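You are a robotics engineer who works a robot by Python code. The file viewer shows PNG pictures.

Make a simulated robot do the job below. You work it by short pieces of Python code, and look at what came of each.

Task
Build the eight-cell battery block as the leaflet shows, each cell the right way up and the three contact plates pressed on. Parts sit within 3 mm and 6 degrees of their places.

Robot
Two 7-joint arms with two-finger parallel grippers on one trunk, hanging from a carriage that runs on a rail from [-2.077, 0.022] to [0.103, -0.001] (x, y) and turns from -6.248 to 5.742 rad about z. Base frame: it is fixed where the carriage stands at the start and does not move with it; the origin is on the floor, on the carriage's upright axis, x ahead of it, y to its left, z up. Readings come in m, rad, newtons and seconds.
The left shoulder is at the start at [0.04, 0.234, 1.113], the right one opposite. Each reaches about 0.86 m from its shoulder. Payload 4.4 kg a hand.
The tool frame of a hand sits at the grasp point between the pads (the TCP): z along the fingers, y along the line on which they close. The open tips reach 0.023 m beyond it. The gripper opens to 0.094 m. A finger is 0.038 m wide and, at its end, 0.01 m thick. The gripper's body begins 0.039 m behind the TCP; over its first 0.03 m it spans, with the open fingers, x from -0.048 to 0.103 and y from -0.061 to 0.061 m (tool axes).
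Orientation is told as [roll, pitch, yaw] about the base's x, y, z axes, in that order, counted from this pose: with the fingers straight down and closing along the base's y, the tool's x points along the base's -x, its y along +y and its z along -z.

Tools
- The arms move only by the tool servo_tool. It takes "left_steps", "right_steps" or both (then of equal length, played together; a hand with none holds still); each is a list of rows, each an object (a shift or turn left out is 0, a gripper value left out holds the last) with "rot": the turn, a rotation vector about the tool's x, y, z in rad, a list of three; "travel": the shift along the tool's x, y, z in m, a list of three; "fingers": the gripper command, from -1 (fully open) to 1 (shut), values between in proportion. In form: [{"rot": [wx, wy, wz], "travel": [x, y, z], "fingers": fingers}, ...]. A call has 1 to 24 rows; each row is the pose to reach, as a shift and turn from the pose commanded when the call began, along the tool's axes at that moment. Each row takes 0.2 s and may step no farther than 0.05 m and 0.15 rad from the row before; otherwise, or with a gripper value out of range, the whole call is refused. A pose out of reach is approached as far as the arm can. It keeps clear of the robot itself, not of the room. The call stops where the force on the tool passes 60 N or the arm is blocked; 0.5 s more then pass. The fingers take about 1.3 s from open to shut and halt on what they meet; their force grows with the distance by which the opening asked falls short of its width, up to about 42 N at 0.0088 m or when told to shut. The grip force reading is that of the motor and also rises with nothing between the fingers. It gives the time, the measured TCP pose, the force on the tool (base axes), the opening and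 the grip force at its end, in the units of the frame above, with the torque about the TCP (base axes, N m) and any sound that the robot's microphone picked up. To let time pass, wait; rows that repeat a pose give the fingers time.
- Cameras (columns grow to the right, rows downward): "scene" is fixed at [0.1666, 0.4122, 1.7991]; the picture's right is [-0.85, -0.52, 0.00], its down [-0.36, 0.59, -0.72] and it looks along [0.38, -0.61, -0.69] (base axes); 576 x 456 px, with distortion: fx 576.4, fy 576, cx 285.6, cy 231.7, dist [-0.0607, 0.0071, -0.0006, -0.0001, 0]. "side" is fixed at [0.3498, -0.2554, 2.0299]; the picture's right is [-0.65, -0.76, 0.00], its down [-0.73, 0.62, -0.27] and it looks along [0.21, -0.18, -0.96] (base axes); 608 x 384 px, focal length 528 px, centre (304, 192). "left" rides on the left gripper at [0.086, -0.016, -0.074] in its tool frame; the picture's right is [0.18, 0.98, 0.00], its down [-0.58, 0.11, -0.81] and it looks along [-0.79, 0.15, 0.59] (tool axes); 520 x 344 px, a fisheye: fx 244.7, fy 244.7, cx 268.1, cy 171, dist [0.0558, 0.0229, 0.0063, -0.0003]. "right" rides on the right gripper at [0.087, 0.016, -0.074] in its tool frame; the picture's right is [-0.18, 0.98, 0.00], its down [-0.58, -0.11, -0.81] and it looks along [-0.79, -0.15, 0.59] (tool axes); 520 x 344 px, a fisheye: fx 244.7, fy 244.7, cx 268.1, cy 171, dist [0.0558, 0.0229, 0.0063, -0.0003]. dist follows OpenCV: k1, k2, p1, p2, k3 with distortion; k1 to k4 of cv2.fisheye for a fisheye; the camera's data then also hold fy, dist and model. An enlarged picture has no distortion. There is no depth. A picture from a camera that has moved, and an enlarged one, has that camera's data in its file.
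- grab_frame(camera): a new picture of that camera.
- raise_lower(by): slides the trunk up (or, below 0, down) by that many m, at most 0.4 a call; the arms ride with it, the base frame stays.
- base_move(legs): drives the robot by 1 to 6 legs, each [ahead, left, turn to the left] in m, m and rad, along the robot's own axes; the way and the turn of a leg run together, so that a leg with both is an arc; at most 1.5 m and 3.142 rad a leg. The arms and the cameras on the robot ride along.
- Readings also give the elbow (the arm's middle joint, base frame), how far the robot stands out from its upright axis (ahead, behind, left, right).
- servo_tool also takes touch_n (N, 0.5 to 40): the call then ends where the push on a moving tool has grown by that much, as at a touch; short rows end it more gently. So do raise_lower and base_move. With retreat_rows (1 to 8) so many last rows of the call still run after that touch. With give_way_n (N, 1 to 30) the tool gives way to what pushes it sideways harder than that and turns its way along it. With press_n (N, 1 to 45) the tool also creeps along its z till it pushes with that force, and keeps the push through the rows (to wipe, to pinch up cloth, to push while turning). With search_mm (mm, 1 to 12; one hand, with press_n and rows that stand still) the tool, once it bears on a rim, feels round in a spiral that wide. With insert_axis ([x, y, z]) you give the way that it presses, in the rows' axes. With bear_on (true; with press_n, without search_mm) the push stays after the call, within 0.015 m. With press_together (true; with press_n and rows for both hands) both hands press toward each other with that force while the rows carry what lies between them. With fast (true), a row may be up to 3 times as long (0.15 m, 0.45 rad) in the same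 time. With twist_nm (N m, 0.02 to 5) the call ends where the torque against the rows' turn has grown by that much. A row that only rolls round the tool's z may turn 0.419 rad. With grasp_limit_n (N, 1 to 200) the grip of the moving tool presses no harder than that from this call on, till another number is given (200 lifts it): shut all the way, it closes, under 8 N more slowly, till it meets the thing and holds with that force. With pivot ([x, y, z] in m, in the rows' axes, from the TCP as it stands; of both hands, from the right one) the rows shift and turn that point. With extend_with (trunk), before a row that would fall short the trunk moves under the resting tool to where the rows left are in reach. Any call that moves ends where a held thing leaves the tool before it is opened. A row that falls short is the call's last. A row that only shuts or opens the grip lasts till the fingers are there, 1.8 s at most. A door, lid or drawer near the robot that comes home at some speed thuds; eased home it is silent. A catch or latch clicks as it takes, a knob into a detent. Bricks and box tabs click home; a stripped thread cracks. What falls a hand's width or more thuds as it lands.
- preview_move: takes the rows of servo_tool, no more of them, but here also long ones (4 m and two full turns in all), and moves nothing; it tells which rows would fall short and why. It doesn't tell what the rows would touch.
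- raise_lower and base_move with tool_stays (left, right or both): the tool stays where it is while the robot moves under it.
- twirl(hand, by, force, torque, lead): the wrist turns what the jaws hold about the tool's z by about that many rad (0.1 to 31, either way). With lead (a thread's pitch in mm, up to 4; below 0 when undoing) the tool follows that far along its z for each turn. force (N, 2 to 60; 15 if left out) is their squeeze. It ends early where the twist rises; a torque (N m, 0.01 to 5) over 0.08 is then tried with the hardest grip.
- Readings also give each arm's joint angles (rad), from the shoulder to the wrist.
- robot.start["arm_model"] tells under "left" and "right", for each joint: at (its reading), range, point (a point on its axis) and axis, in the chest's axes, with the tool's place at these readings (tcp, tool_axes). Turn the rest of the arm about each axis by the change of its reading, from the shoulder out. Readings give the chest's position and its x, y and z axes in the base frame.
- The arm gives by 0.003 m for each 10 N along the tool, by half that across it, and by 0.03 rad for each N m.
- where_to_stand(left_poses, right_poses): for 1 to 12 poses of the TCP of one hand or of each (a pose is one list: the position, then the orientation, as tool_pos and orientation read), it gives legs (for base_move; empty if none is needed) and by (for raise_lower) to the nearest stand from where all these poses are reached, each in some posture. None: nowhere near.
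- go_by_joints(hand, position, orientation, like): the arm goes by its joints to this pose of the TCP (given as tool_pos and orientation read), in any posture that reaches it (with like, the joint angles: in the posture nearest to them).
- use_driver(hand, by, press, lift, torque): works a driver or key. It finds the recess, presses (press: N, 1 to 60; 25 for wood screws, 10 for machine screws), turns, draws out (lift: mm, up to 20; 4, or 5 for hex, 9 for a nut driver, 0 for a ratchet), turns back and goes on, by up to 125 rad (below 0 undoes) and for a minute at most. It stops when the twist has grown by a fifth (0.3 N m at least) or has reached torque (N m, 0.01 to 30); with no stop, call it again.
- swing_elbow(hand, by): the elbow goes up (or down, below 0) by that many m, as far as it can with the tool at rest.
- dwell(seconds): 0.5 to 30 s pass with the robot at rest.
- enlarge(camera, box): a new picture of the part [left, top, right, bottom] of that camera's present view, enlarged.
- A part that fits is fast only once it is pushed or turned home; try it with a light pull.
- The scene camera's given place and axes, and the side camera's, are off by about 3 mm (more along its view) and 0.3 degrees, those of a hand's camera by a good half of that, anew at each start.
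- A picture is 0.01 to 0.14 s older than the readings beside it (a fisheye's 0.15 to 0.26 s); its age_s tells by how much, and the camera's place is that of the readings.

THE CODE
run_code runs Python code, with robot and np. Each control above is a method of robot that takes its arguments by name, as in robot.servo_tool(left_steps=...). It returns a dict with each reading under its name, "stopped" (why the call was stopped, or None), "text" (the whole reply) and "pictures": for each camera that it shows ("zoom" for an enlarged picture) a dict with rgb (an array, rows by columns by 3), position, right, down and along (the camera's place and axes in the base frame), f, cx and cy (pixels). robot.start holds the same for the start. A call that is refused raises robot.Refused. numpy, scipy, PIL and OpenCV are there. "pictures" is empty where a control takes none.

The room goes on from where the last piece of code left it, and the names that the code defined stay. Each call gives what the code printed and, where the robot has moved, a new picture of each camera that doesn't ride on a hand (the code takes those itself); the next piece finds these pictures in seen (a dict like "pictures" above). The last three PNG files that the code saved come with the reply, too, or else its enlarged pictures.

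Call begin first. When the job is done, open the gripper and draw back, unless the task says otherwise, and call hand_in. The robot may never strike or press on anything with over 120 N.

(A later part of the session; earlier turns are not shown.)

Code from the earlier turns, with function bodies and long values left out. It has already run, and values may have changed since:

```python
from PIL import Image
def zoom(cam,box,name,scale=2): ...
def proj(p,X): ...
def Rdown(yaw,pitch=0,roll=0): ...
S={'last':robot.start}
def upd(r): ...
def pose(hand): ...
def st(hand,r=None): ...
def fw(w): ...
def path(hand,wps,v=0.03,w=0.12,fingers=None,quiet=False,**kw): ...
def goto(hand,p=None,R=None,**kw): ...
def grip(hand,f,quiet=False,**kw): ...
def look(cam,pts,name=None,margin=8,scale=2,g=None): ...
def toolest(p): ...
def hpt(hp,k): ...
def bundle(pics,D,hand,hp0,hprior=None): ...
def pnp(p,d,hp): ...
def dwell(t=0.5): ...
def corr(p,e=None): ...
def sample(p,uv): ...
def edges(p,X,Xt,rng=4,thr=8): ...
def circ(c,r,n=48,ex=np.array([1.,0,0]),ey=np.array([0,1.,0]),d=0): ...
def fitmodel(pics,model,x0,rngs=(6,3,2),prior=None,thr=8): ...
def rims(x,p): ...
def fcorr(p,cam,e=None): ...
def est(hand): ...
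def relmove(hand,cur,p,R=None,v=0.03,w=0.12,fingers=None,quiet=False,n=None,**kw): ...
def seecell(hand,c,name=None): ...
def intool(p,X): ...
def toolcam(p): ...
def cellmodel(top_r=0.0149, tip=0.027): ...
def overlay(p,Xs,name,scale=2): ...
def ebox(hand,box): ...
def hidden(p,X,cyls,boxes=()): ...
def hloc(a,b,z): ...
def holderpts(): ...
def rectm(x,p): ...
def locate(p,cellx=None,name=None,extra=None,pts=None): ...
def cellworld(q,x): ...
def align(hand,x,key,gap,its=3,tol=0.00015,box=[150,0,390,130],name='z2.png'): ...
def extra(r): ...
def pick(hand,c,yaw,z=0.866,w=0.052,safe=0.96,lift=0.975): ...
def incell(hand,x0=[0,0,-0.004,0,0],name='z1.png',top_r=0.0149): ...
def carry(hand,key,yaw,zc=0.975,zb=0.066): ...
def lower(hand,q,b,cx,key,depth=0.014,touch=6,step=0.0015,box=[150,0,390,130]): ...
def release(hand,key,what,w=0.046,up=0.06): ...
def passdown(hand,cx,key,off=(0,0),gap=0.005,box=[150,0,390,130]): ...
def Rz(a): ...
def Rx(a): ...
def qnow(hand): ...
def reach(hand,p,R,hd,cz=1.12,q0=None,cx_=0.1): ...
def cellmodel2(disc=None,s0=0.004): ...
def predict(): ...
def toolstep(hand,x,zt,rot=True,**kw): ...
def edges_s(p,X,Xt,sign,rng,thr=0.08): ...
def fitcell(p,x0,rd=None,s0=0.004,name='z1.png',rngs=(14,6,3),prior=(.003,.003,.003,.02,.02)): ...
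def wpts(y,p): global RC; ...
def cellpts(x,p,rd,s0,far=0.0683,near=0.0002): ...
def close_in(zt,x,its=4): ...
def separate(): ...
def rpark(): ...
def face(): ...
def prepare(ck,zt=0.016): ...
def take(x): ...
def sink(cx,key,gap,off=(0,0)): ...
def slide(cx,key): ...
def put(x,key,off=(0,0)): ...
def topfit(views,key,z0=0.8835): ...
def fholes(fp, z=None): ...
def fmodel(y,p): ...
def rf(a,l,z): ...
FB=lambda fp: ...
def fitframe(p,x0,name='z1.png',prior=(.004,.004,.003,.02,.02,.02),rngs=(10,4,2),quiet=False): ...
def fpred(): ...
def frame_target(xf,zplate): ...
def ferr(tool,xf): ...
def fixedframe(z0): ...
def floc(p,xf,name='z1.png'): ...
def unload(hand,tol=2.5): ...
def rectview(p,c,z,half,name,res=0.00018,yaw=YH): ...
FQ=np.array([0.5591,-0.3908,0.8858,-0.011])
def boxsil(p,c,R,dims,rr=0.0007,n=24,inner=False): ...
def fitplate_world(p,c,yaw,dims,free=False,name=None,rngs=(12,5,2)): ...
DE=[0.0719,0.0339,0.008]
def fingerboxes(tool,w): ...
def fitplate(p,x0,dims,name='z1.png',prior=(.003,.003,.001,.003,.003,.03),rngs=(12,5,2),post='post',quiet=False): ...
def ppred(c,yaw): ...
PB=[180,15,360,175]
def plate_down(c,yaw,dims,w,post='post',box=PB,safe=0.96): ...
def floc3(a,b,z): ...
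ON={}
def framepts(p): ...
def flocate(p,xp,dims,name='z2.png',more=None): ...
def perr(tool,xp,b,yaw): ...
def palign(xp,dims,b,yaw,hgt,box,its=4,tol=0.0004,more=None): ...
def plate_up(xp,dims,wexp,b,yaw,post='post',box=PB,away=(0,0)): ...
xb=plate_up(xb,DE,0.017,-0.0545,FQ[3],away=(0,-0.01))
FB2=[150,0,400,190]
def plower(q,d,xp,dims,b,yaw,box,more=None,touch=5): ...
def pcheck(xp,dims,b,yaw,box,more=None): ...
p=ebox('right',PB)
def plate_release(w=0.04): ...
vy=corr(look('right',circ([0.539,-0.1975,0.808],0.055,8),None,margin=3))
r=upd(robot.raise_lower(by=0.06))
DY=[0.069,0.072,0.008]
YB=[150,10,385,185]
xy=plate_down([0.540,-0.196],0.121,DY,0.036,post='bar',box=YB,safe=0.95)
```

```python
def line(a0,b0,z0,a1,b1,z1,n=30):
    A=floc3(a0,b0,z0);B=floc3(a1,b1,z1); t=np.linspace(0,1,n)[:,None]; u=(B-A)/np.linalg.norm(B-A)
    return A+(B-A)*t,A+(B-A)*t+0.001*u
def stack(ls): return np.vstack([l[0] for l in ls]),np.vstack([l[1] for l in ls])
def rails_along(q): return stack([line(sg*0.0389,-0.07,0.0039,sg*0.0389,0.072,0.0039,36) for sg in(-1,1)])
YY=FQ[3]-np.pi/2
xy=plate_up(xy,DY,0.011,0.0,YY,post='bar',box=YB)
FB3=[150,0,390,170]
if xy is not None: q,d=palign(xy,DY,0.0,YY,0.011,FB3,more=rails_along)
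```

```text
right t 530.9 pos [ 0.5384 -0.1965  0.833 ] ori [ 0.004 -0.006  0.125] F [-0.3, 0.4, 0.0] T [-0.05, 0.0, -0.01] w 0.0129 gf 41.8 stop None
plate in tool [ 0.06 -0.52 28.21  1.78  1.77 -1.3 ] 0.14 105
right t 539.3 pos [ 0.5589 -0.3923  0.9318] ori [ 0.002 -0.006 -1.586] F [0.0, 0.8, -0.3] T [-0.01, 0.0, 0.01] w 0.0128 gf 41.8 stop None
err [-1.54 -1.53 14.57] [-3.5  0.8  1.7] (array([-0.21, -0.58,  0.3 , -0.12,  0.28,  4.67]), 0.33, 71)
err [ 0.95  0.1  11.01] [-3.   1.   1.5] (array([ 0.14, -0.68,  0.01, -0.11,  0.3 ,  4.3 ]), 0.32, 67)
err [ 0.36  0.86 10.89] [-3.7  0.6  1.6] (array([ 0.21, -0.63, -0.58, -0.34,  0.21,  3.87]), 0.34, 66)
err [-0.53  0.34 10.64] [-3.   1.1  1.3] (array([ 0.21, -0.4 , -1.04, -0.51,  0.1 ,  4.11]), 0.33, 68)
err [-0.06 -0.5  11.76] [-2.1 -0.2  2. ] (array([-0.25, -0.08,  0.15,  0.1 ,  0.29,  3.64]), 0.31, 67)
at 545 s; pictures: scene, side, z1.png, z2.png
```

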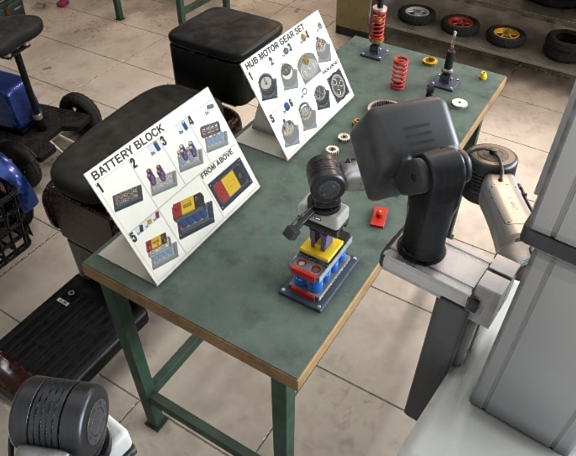

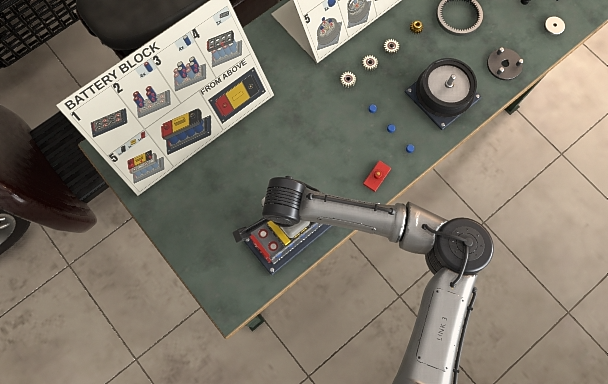

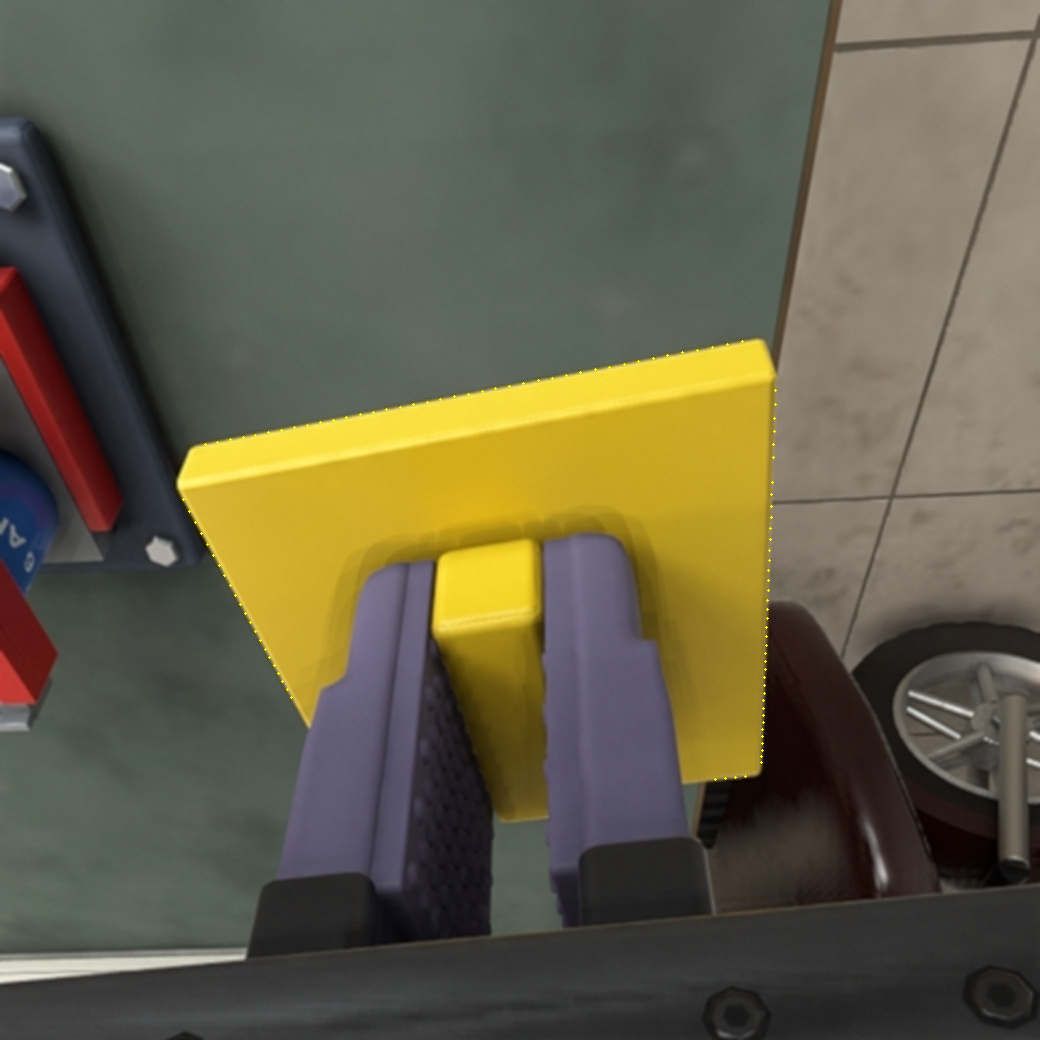

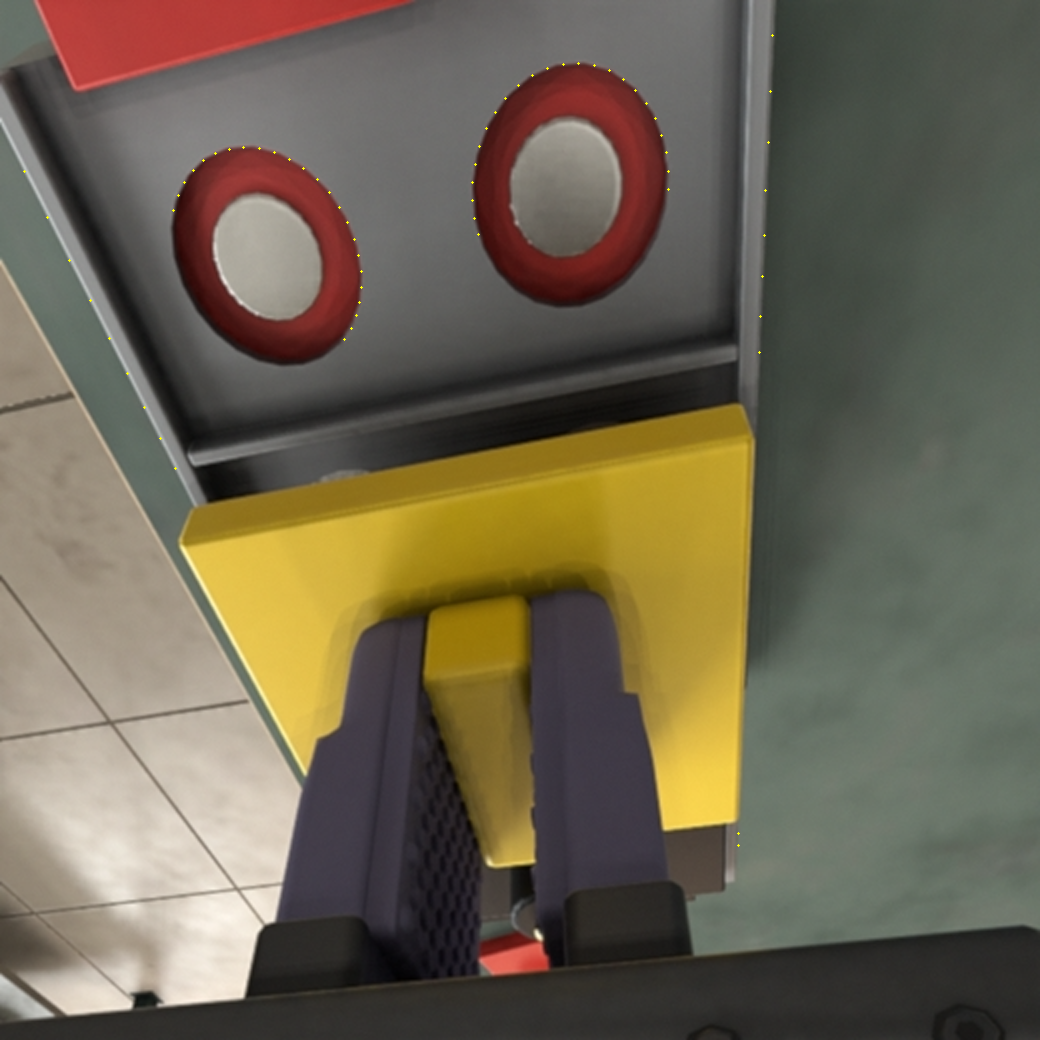

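```python
q,d=palign(xy,DY,0.0,YY,0.0062,FB3,more=rails_along,tol=0.00045,its=3)
q,d=plower(q,d,xy,DY,0.0,YY,FB3,more=rails_along)
zoom('scene',[290,215,355,280],'z3.png');
```

```text
err [-0.06 -0.5  11.75] [-2.1 -0.2  2. ] (array([-0.26, -0.08,  0.14,  0.12,  0.3 ,  3.59]), 0.31, 67)
err [-0.28 -0.48  6.23] [-3.3  0.6  1.5] (array([ 0.36, -0.55, -0.71, -0.34,  0.23,  3.9 ]), 0.34, 66)
err [-0.22 -0.54  6.39] [-3.3  0.4  1.5] (array([ 0.42, -0.61, -0.56, -0.33,  0.02,  3.89]), 0.35, 66)
err [-0.22 -0.53  6.4 ] [-3.3  0.3  1.4] (array([ 0.42, -0.6 , -0.55, -0.31, -0.  ,  3.84]), 0.35, 66)
right t 551.6 pos [ 0.5611 -0.3896  0.9198] ori [ 0.002 -0.008 -1.585] F [0.5, 0.0, 0.4] T [-0.03, 0.0, 0.0] w 0.0128 gf 42.0 stop stopped in row 11 (right hand): the force on the tool changed by as much as was asked; the commanded pose now lies on the row's line, as far along as the tool got
>> heard: snap | stopped in row 11 (right hand): the force on the tool changed by as much as was asked; the commanded pose now lies on the row's line, as far along as the tool got
now [-0.11  0.36  1.13] [-4.2 -0.4  1.2] (array([-0.37, -0.69, -0.45, -0.25,  0.35,  2.73]), 0.28, 66) [-0.3, -0.8, 0.4] [0.0, -0.03, -0.01]
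at 552 s; pictures: scene, side, z2.png, z3.png
```

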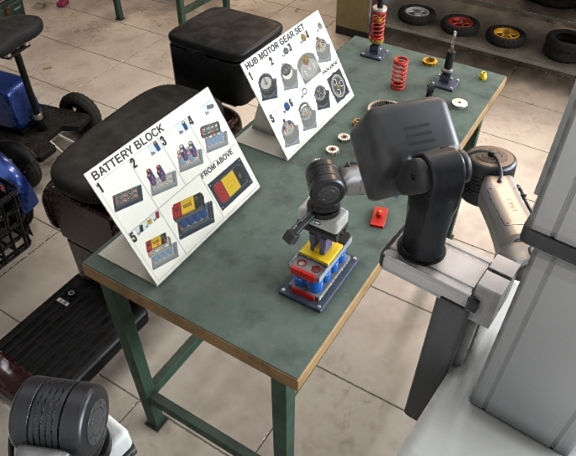

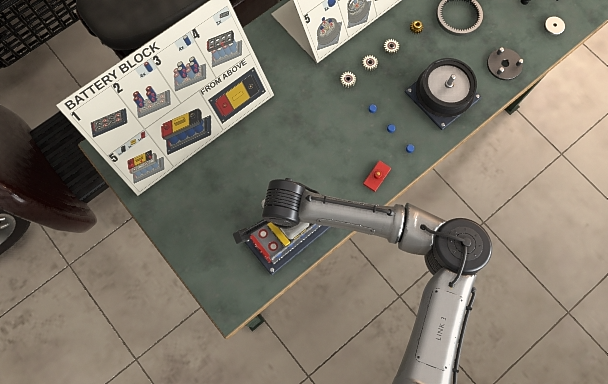

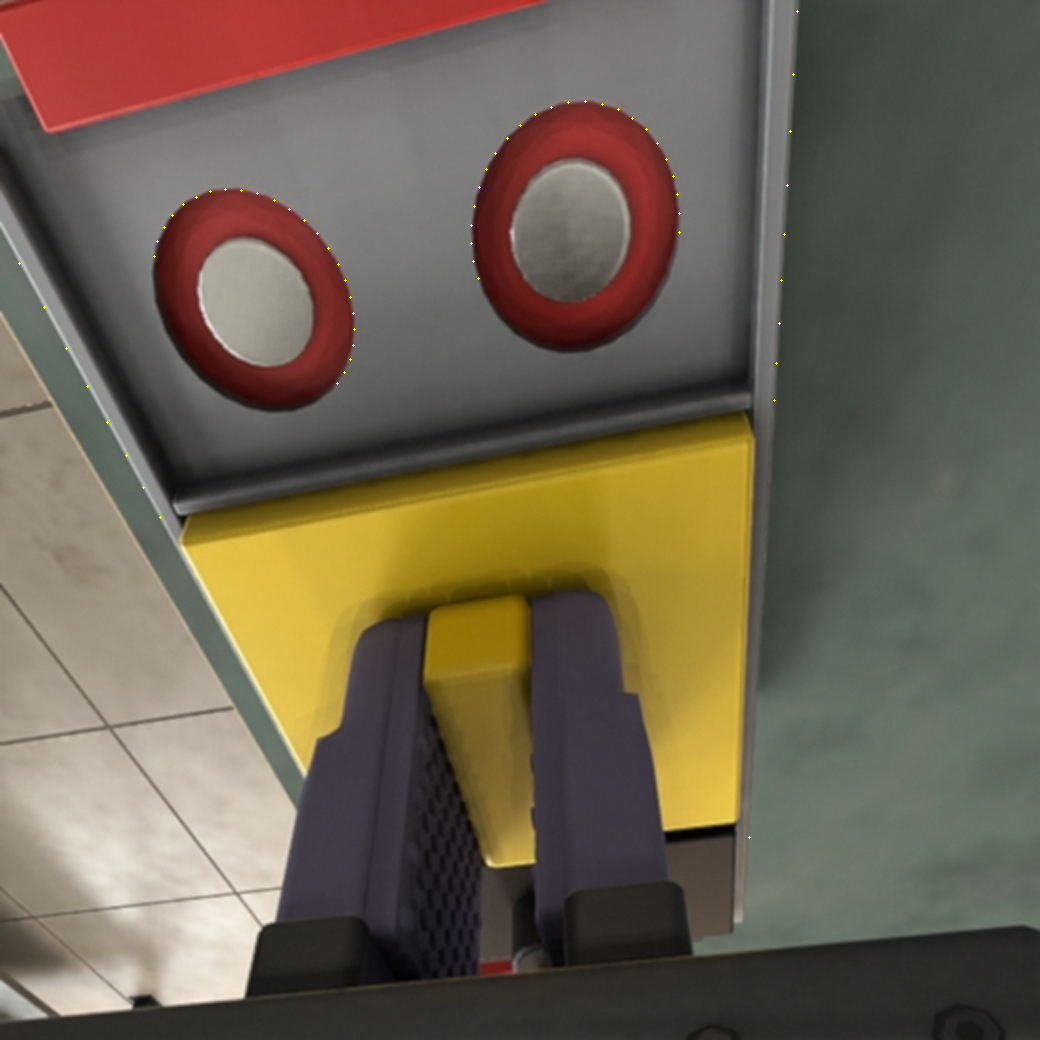

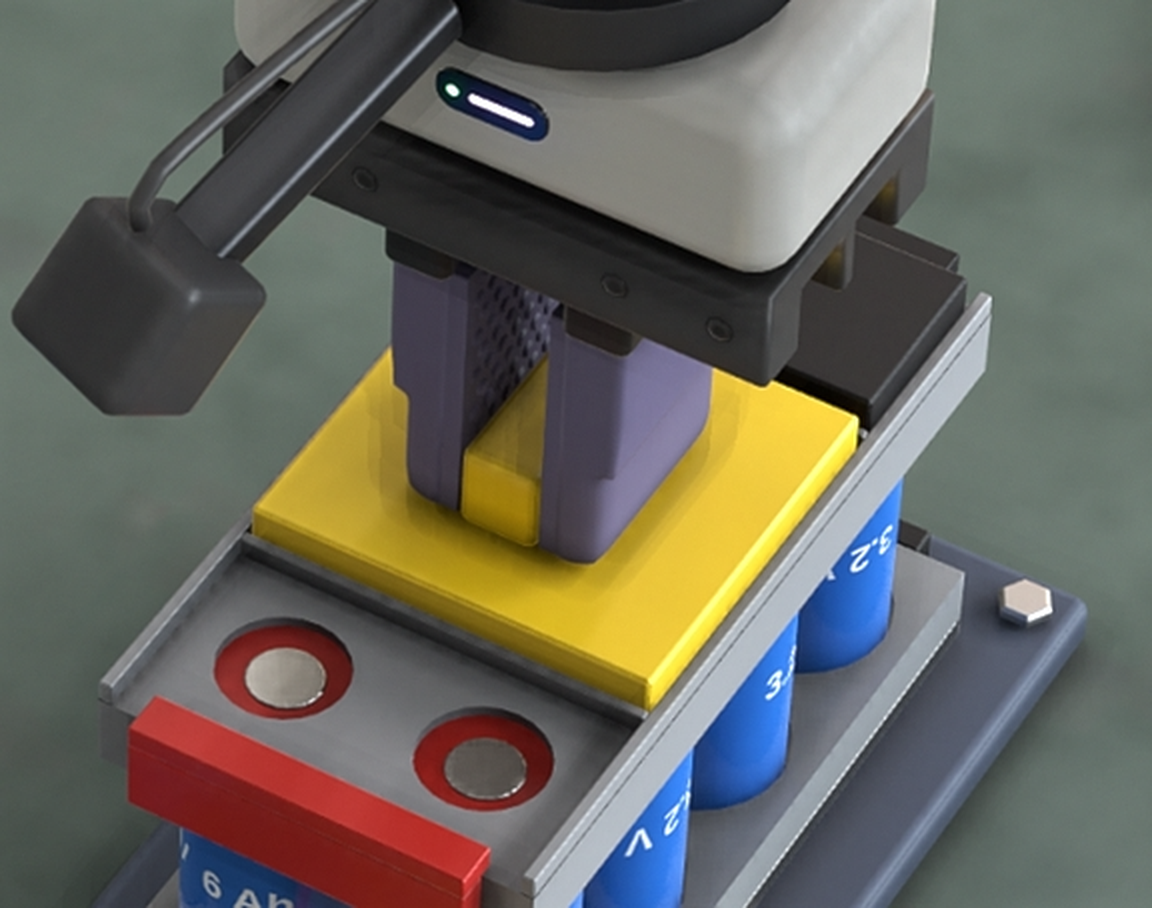

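```python
r=upd(robot.servo_tool(right_steps=[{}]*6,press_n=25)); st('right'); extra(r); r=dwell(0.6); extra(r)
q,d=pcheck(xy,DY,0.0,YY,FB3,rails_along)
plate_release(0.034); ON['yellow']=1
c=floc3(0,0.0545,0)
r=path('right',[([c[0],c[1],0.965],Rdown(FQ[3]))],fingers=fw(0.017)); extra(r)
r=goto('right',[c[0],c[1],0.932],Rdown(FQ[3]),v=0.008,touch_n=3); extra(r); dwell(0.8)
FB4=[130,0,380,190]
pe=ebox('right',FB4); qe=flocate(pe,None,None,'z2.png'); print(qe['fit'])
def edgeset(y):
    return [line(-y[0],-0.03,-0.013,-y[0],0.073,-0.013,40),      # near lower edge of the frame
            line(-y[1],0.039,0.0039,-y[1],0.073,0.0039,16),      # near rail, inner top edge
            line(y[2],0.039,0.0039,y[2],0.073,0.0039,16),        # far rail, outer top edge
            line(-0.028,y[3],0.004,0.028,y[3],0.004,30),         # red tab, outer top edge
            line(-0.034,y[4],0.009,0.034,y[4],0.009,30),         # yellow plate, top edge
            line(-0.0388,y[5],-0.012,-0.0388,y[5],0.003,10)]     # frame's near upright corner
y0=[0.039,0.0366,0.0389,0.081,0.0345,0.075]
overlay(qe,[proj(qe,stack(edgeset(y0))[0])],'z1.png')
```

```text
right t 553.8 pos [ 0.5613 -0.3897  0.9198] ori [ 0.    -0.006 -1.585] F [-7.6, 2.9, 25.7] T [-0.05, 0.24, -0.06] w 0.0128 gf 41.8 stop None
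now [-0.05  0.35  1.06] [-3.   0.5  1.5] (array([-0.55, -0.58, -0.47, -0.37,  0.2 ,  2.9 ]), 0.27, 66) [-7.5, 2.9, 23.9] [-0.08, 0.21, -0.03]
right t 556.6 pos [ 0.5613 -0.3897  0.9198] ori [ 0.002 -0.004 -1.583] F [0.2, -0.4, 1.5] T [0.0, 0.01, 0.01] w 0.0128 gf 41.9 stop None
right t 559.4 pos [ 0.5598 -0.3908  0.9677] ori [ 0.001 -0.003 -1.585] F [0.9, -0.2, -0.9] T [0.0, -0.03, 0.02] w 0.0338 gf 0.1 stop None
right t 562.7 pos [ 0.5602 -0.3364  0.9657] ori [ 0.002 -0.002 -0.013] F [-0.3, 0.2, 0.1] T [0.0, 0.01, 0.02] w 0.0168 gf 0.0 stop None
right t 564.5 pos [ 0.5585 -0.3356  0.932 ] ori [-0.003  0.008 -0.016] F [0.6, -0.1, 0.1] T [-0.02, -0.01, 0.0] w 0.0168 gf 0.1 stop None
(array([ 0.3 , -1.  ,  0.05, -0.34,  0.34, -0.1 ]), 0.18, 35)
at 565 s; pictures: scene, side, z2.png, z1.png
```

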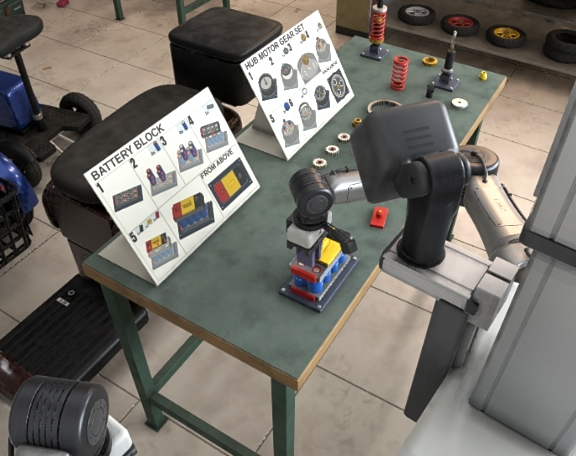

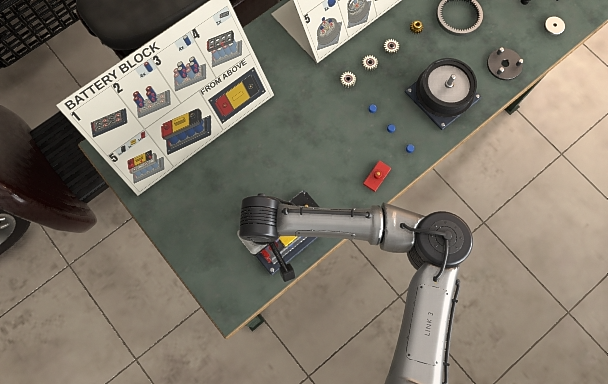

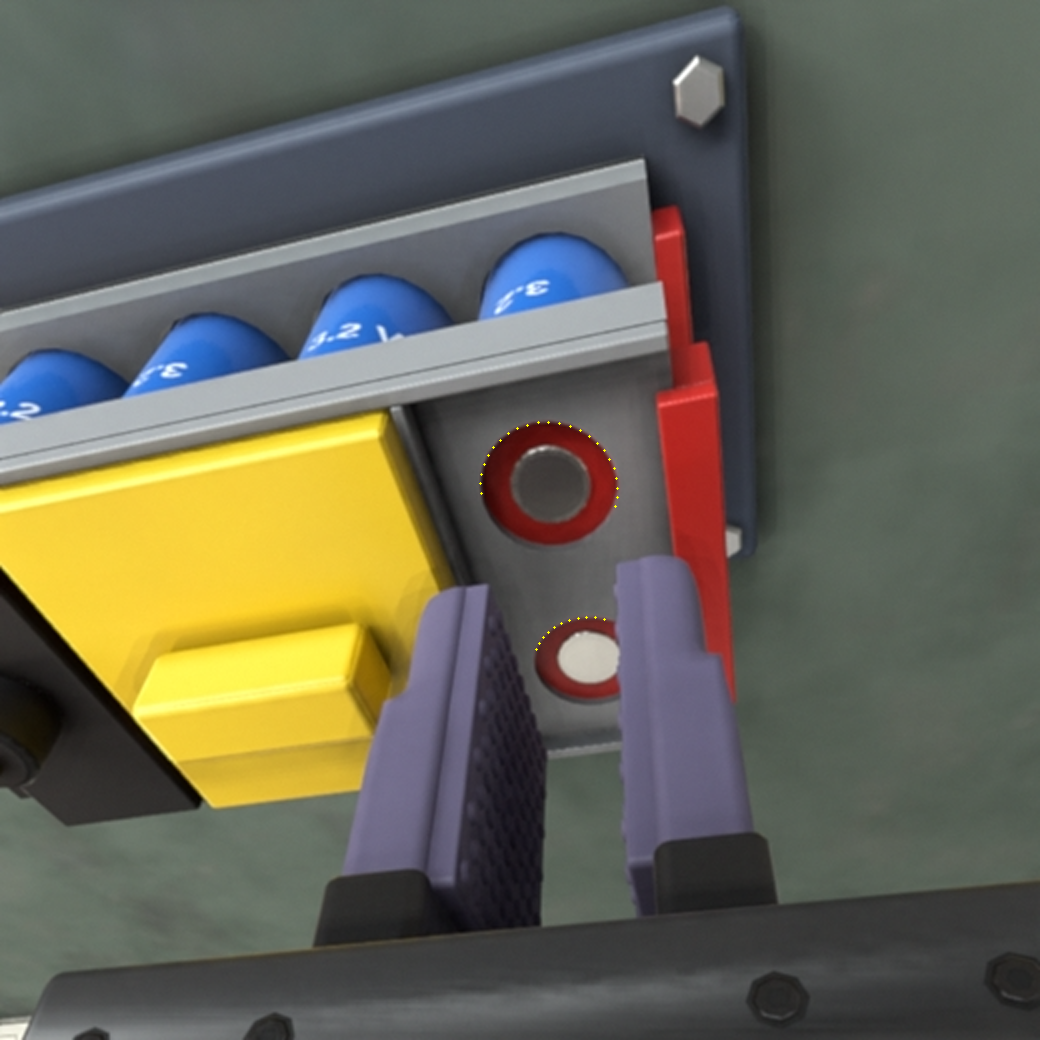

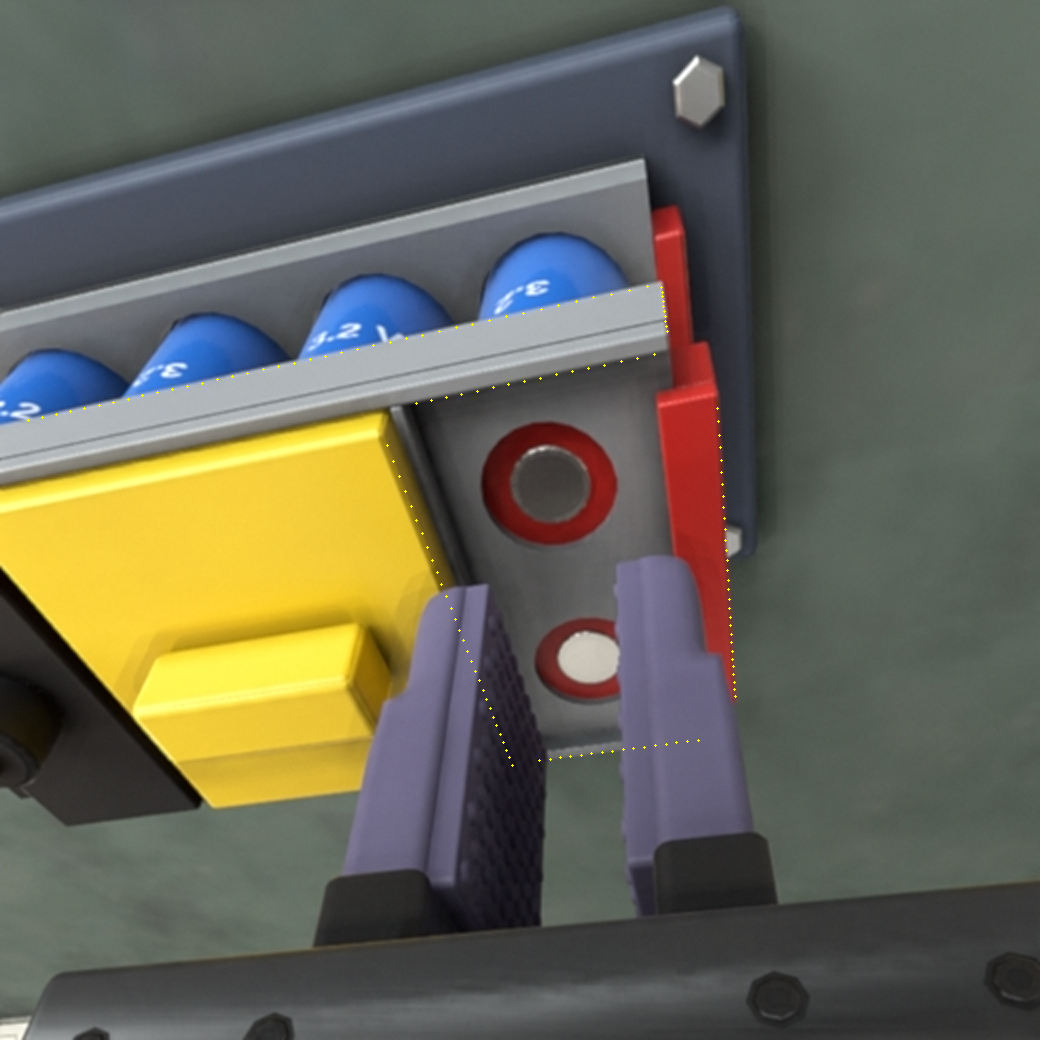

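```python
def edgeset(y):
    return [line(-y[0],-0.03,-0.013,-y[0],0.073,-0.013,40),line(-y[1],-0.03,0.0039,-y[1],0.073,0.0039,40),
            line(-0.028,y[2],0.004,0.01,y[2],0.004,24),line(-0.034,y[3],0.004,-0.004,y[3],0.004,20),line(-0.0388,y[4],-0.012,-0.0388,y[4],0.003,10),
            line(y[5],-0.03,0.0088,y[5],0.0,0.0088,16)]
ye,res_,n=fitmodel([qe],lambda y,p:stack(edgeset(y)),[0.039,0.0366,0.081,0.035,0.075,0.036],rngs=(5,3,2)); print(ye,res_,n)
more4=lambda q:stack(edgeset(ye))
xr=plate_down([0.5253,-0.6444],1.8246,DE,0.046,safe=0.97)
print(S['last']['right_elbow'])
```

```text
[0.0393 0.0362 0.081  0.035  0.0752 0.0357] 0.09851503246316659 131
plate in tool [ 1.08 -0.22 57.08 -4.63 -0.21 -3.42] 0.17 160
  pred [-0.35 -0.53 58.98 -4.04 -3.94 -2.13]
plate in tool [ 0.43 -1.51 28.88 -3.84  4.23 -3.01] 0.26 159
  pred [ 0.02 -1.08 30.17 -3.28 -4.01 -2.6 ]
plate in tool [-0.28 -0.43 27.91 -4.09  2.14 -2.56] 0.18 160
  pred [-0.63 -0.4  29.06 -3.99 -4.36 -3.06]
[0.2144, -0.5964, 1.0815]
at 579 s; pictures: scene, side, z1.png
```

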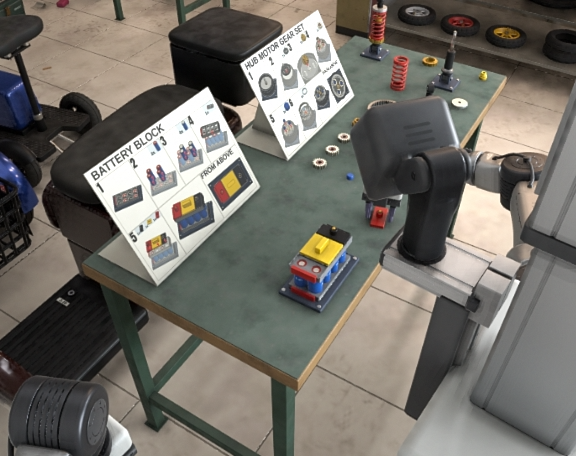

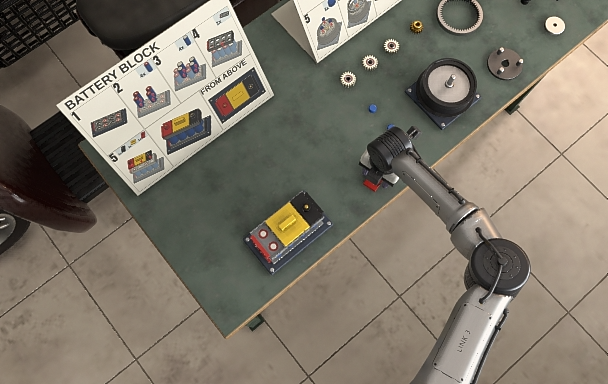

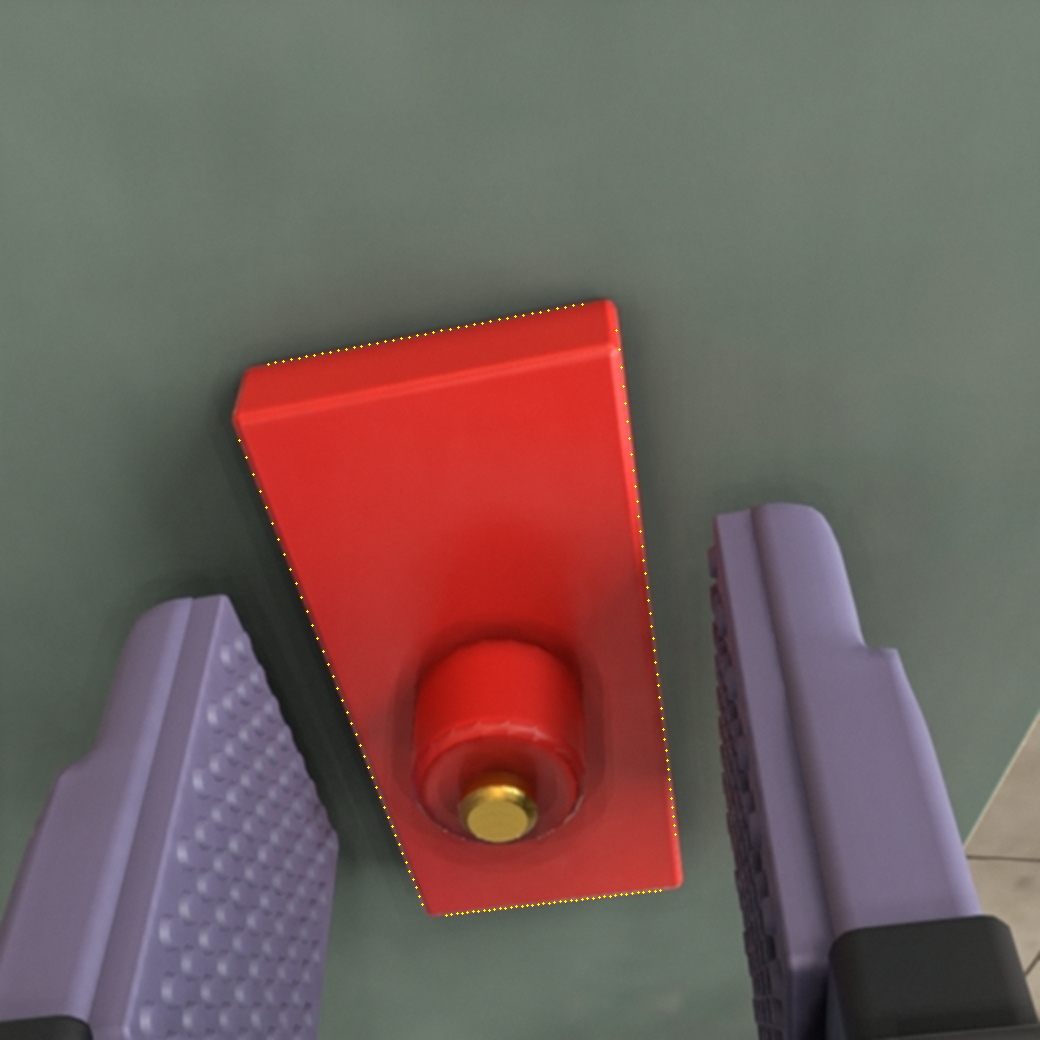

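```python
xr=plate_up(xr,DE,0.017,0.0545,FQ[3])
ON['red']=0
if xr is not None:
    q,d=palign(xr,DE,0.0545,FQ[3],0.011,FB4,more=more4,its=1,tol=0.0008)
    q,d=palign(xr,DE,0.0545,FQ[3],0.0062,FB4,more=more4,its=3,tol=0.00045)
```

```text
right t 579.5 pos [ 0.5256 -0.6448  0.8325] ori [-0.004  0.004  1.823] F [0.5, 0.1, -0.5] T [-0.01, 0.02, -0.02] w 0.0162 gf 41.7 stop None
plate in tool [-0.25 -0.03 27.84 -4.13  3.34 -5.02] 0.09 71
right t 588.4 pos [ 0.5585 -0.3354  0.9312] ori [-0.004  0.005 -0.02 ] F [-0.2, 0.1, -0.7] T [0.02, 0.02, 0.02] w 0.0162 gf 41.7 stop None
err [-1.26  0.35 14.06] [ 1.3  8.2 -2.8] (array([ 0.01, -0.56, -0.08, -0.34,  0.28,  0.13]), 0.07, 101)
err [ 0.15  0.02 10.89] [-1.5 -3.7 -2.6] (array([-0.55, -0.52, -0.03, -0.37, -0.02, -0.01]), 0.08, 100)
err [ 0.15  0.03 10.9 ] [-1.5 -3.7 -2.6] (array([-0.55, -0.51, -0.02, -0.34, -0.03, -0.01]), 0.09, 100)
err [ 0.13 -0.11  6.32] [-1.8 -3.5 -2.8] (array([-0.14, -0.49, -0.25, -0.48, -0.06,  0.83]), 0.08, 101)
at 592 s; pictures: scene, side, z1.png, z2.png
```

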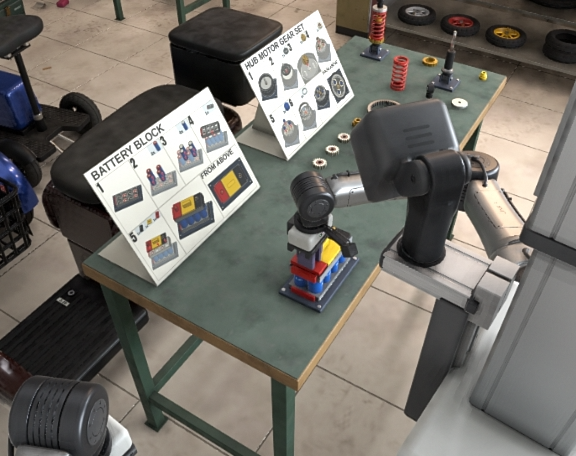

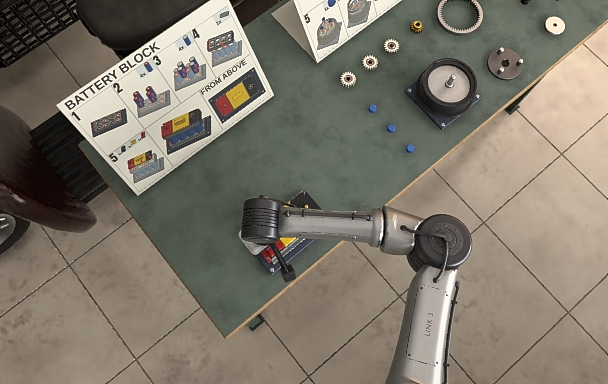

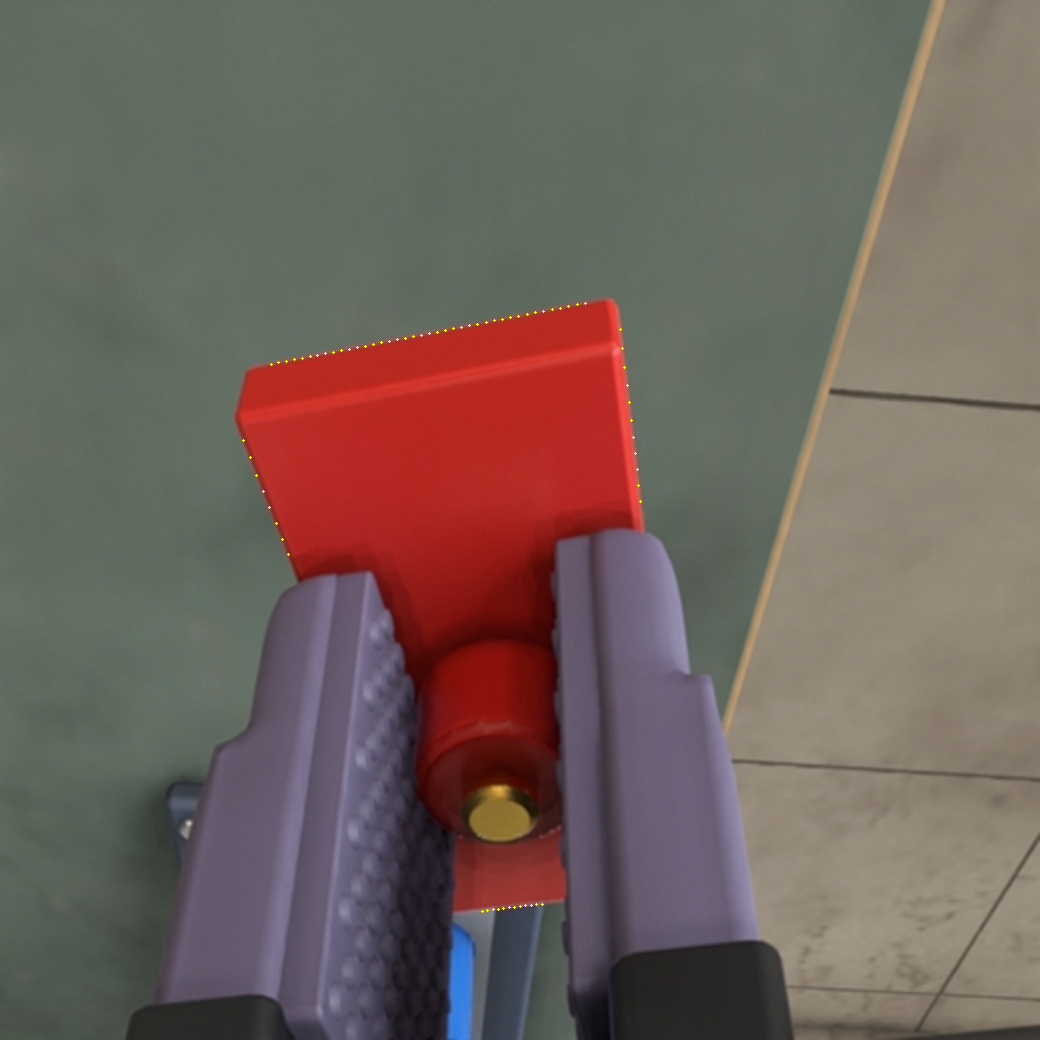

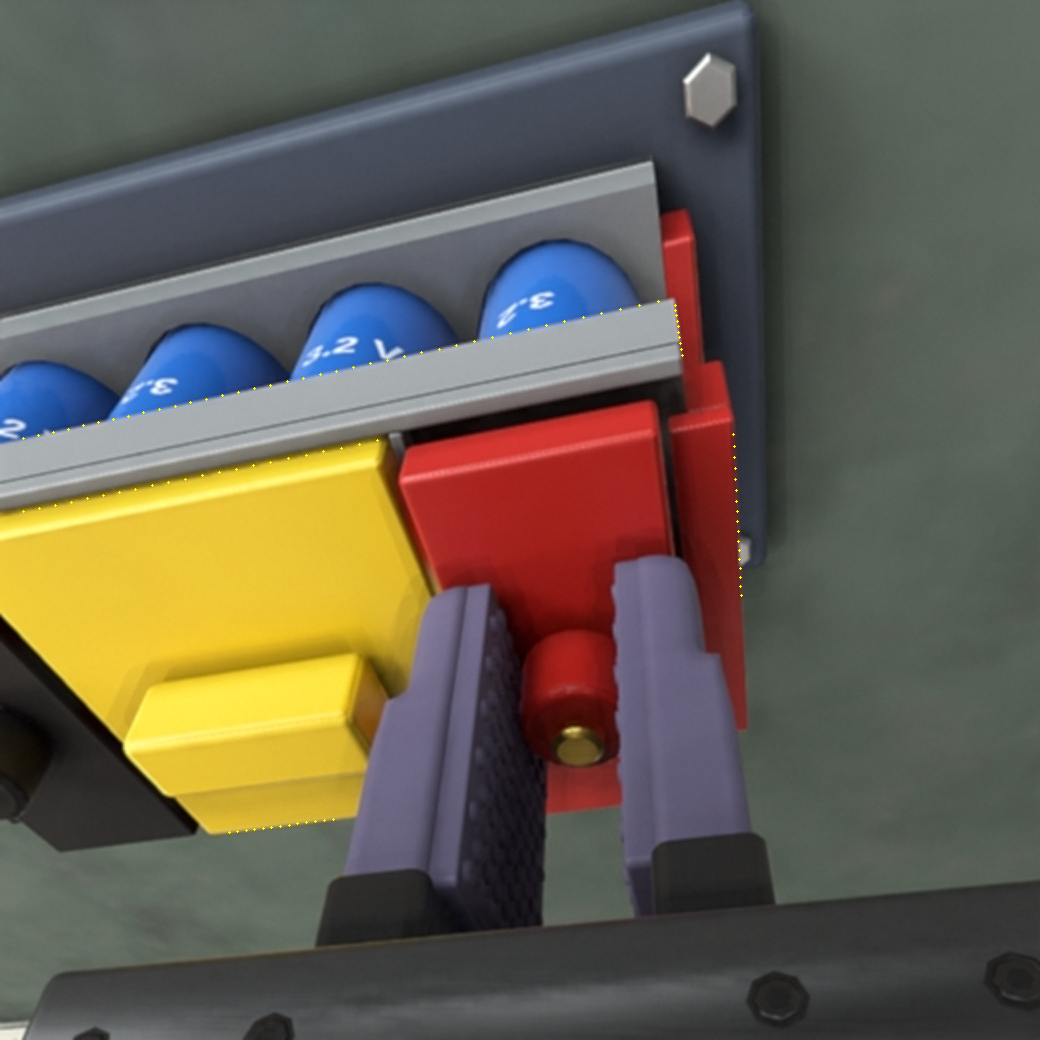

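```python
q,d=plower(q,d,xr,DE,0.0545,FQ[3],FB4,more=more4)
if d[2]<0.0025:
    r=upd(robot.servo_tool(right_steps=[{}]*6,press_n=22)); st('right'); extra(r); r=dwell(0.6); extra(r)
    q,d=pcheck(xr,DE,0.0545,FQ[3],FB4,more4)
zoom('scene',[280,225,345,295],'z3.png');
```

```text
right t 594.4 pos [ 0.5591 -0.3362  0.92  ] ori [-0.005 -0.005 -0.02 ] F [-0.5, -0.1, 0.4] T [0.09, 0.1, -0.05] w 0.0162 gf 41.5 stop stopped in row 10 (right hand): the force on the tool changed by as much as was asked; the commanded pose now lies on the row's line, as far along as the tool got
>> heard: snap | stopped in row 10 (right hand): the force on the tool changed by as much as was asked; the commanded pose now lies on the row's line, as far along as the tool got
now [-1.    0.76  2.3 ] [-1.   0.1  2.6] (array([-0.62,  0.06, -0.47, -2.05,  1.91,  5.9 ]), 0.2, 96) [-0.9, 0.5, -0.4] [0.09, 0.06, 0.01]
right t 596.6 pos [ 0.5595 -0.3363  0.9198] ori [-0.002 -0.01  -0.018] F [-6.4, 2.2, 23.9] T [0.02, 0.16, -0.03] w 0.0162 gf 42.0 stop None
now [-0.88  0.75  2.22] [-0.1 -5.2  4. ] (array([-1.66,  0.31, -0.02, -2.6 ,  0.78,  5.96]), 0.19, 99) [-6.6, 1.6, 22.8] [0.06, 0.17, -0.03]
at 597 s; pictures: scene, side, z2.png, z3.png
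```

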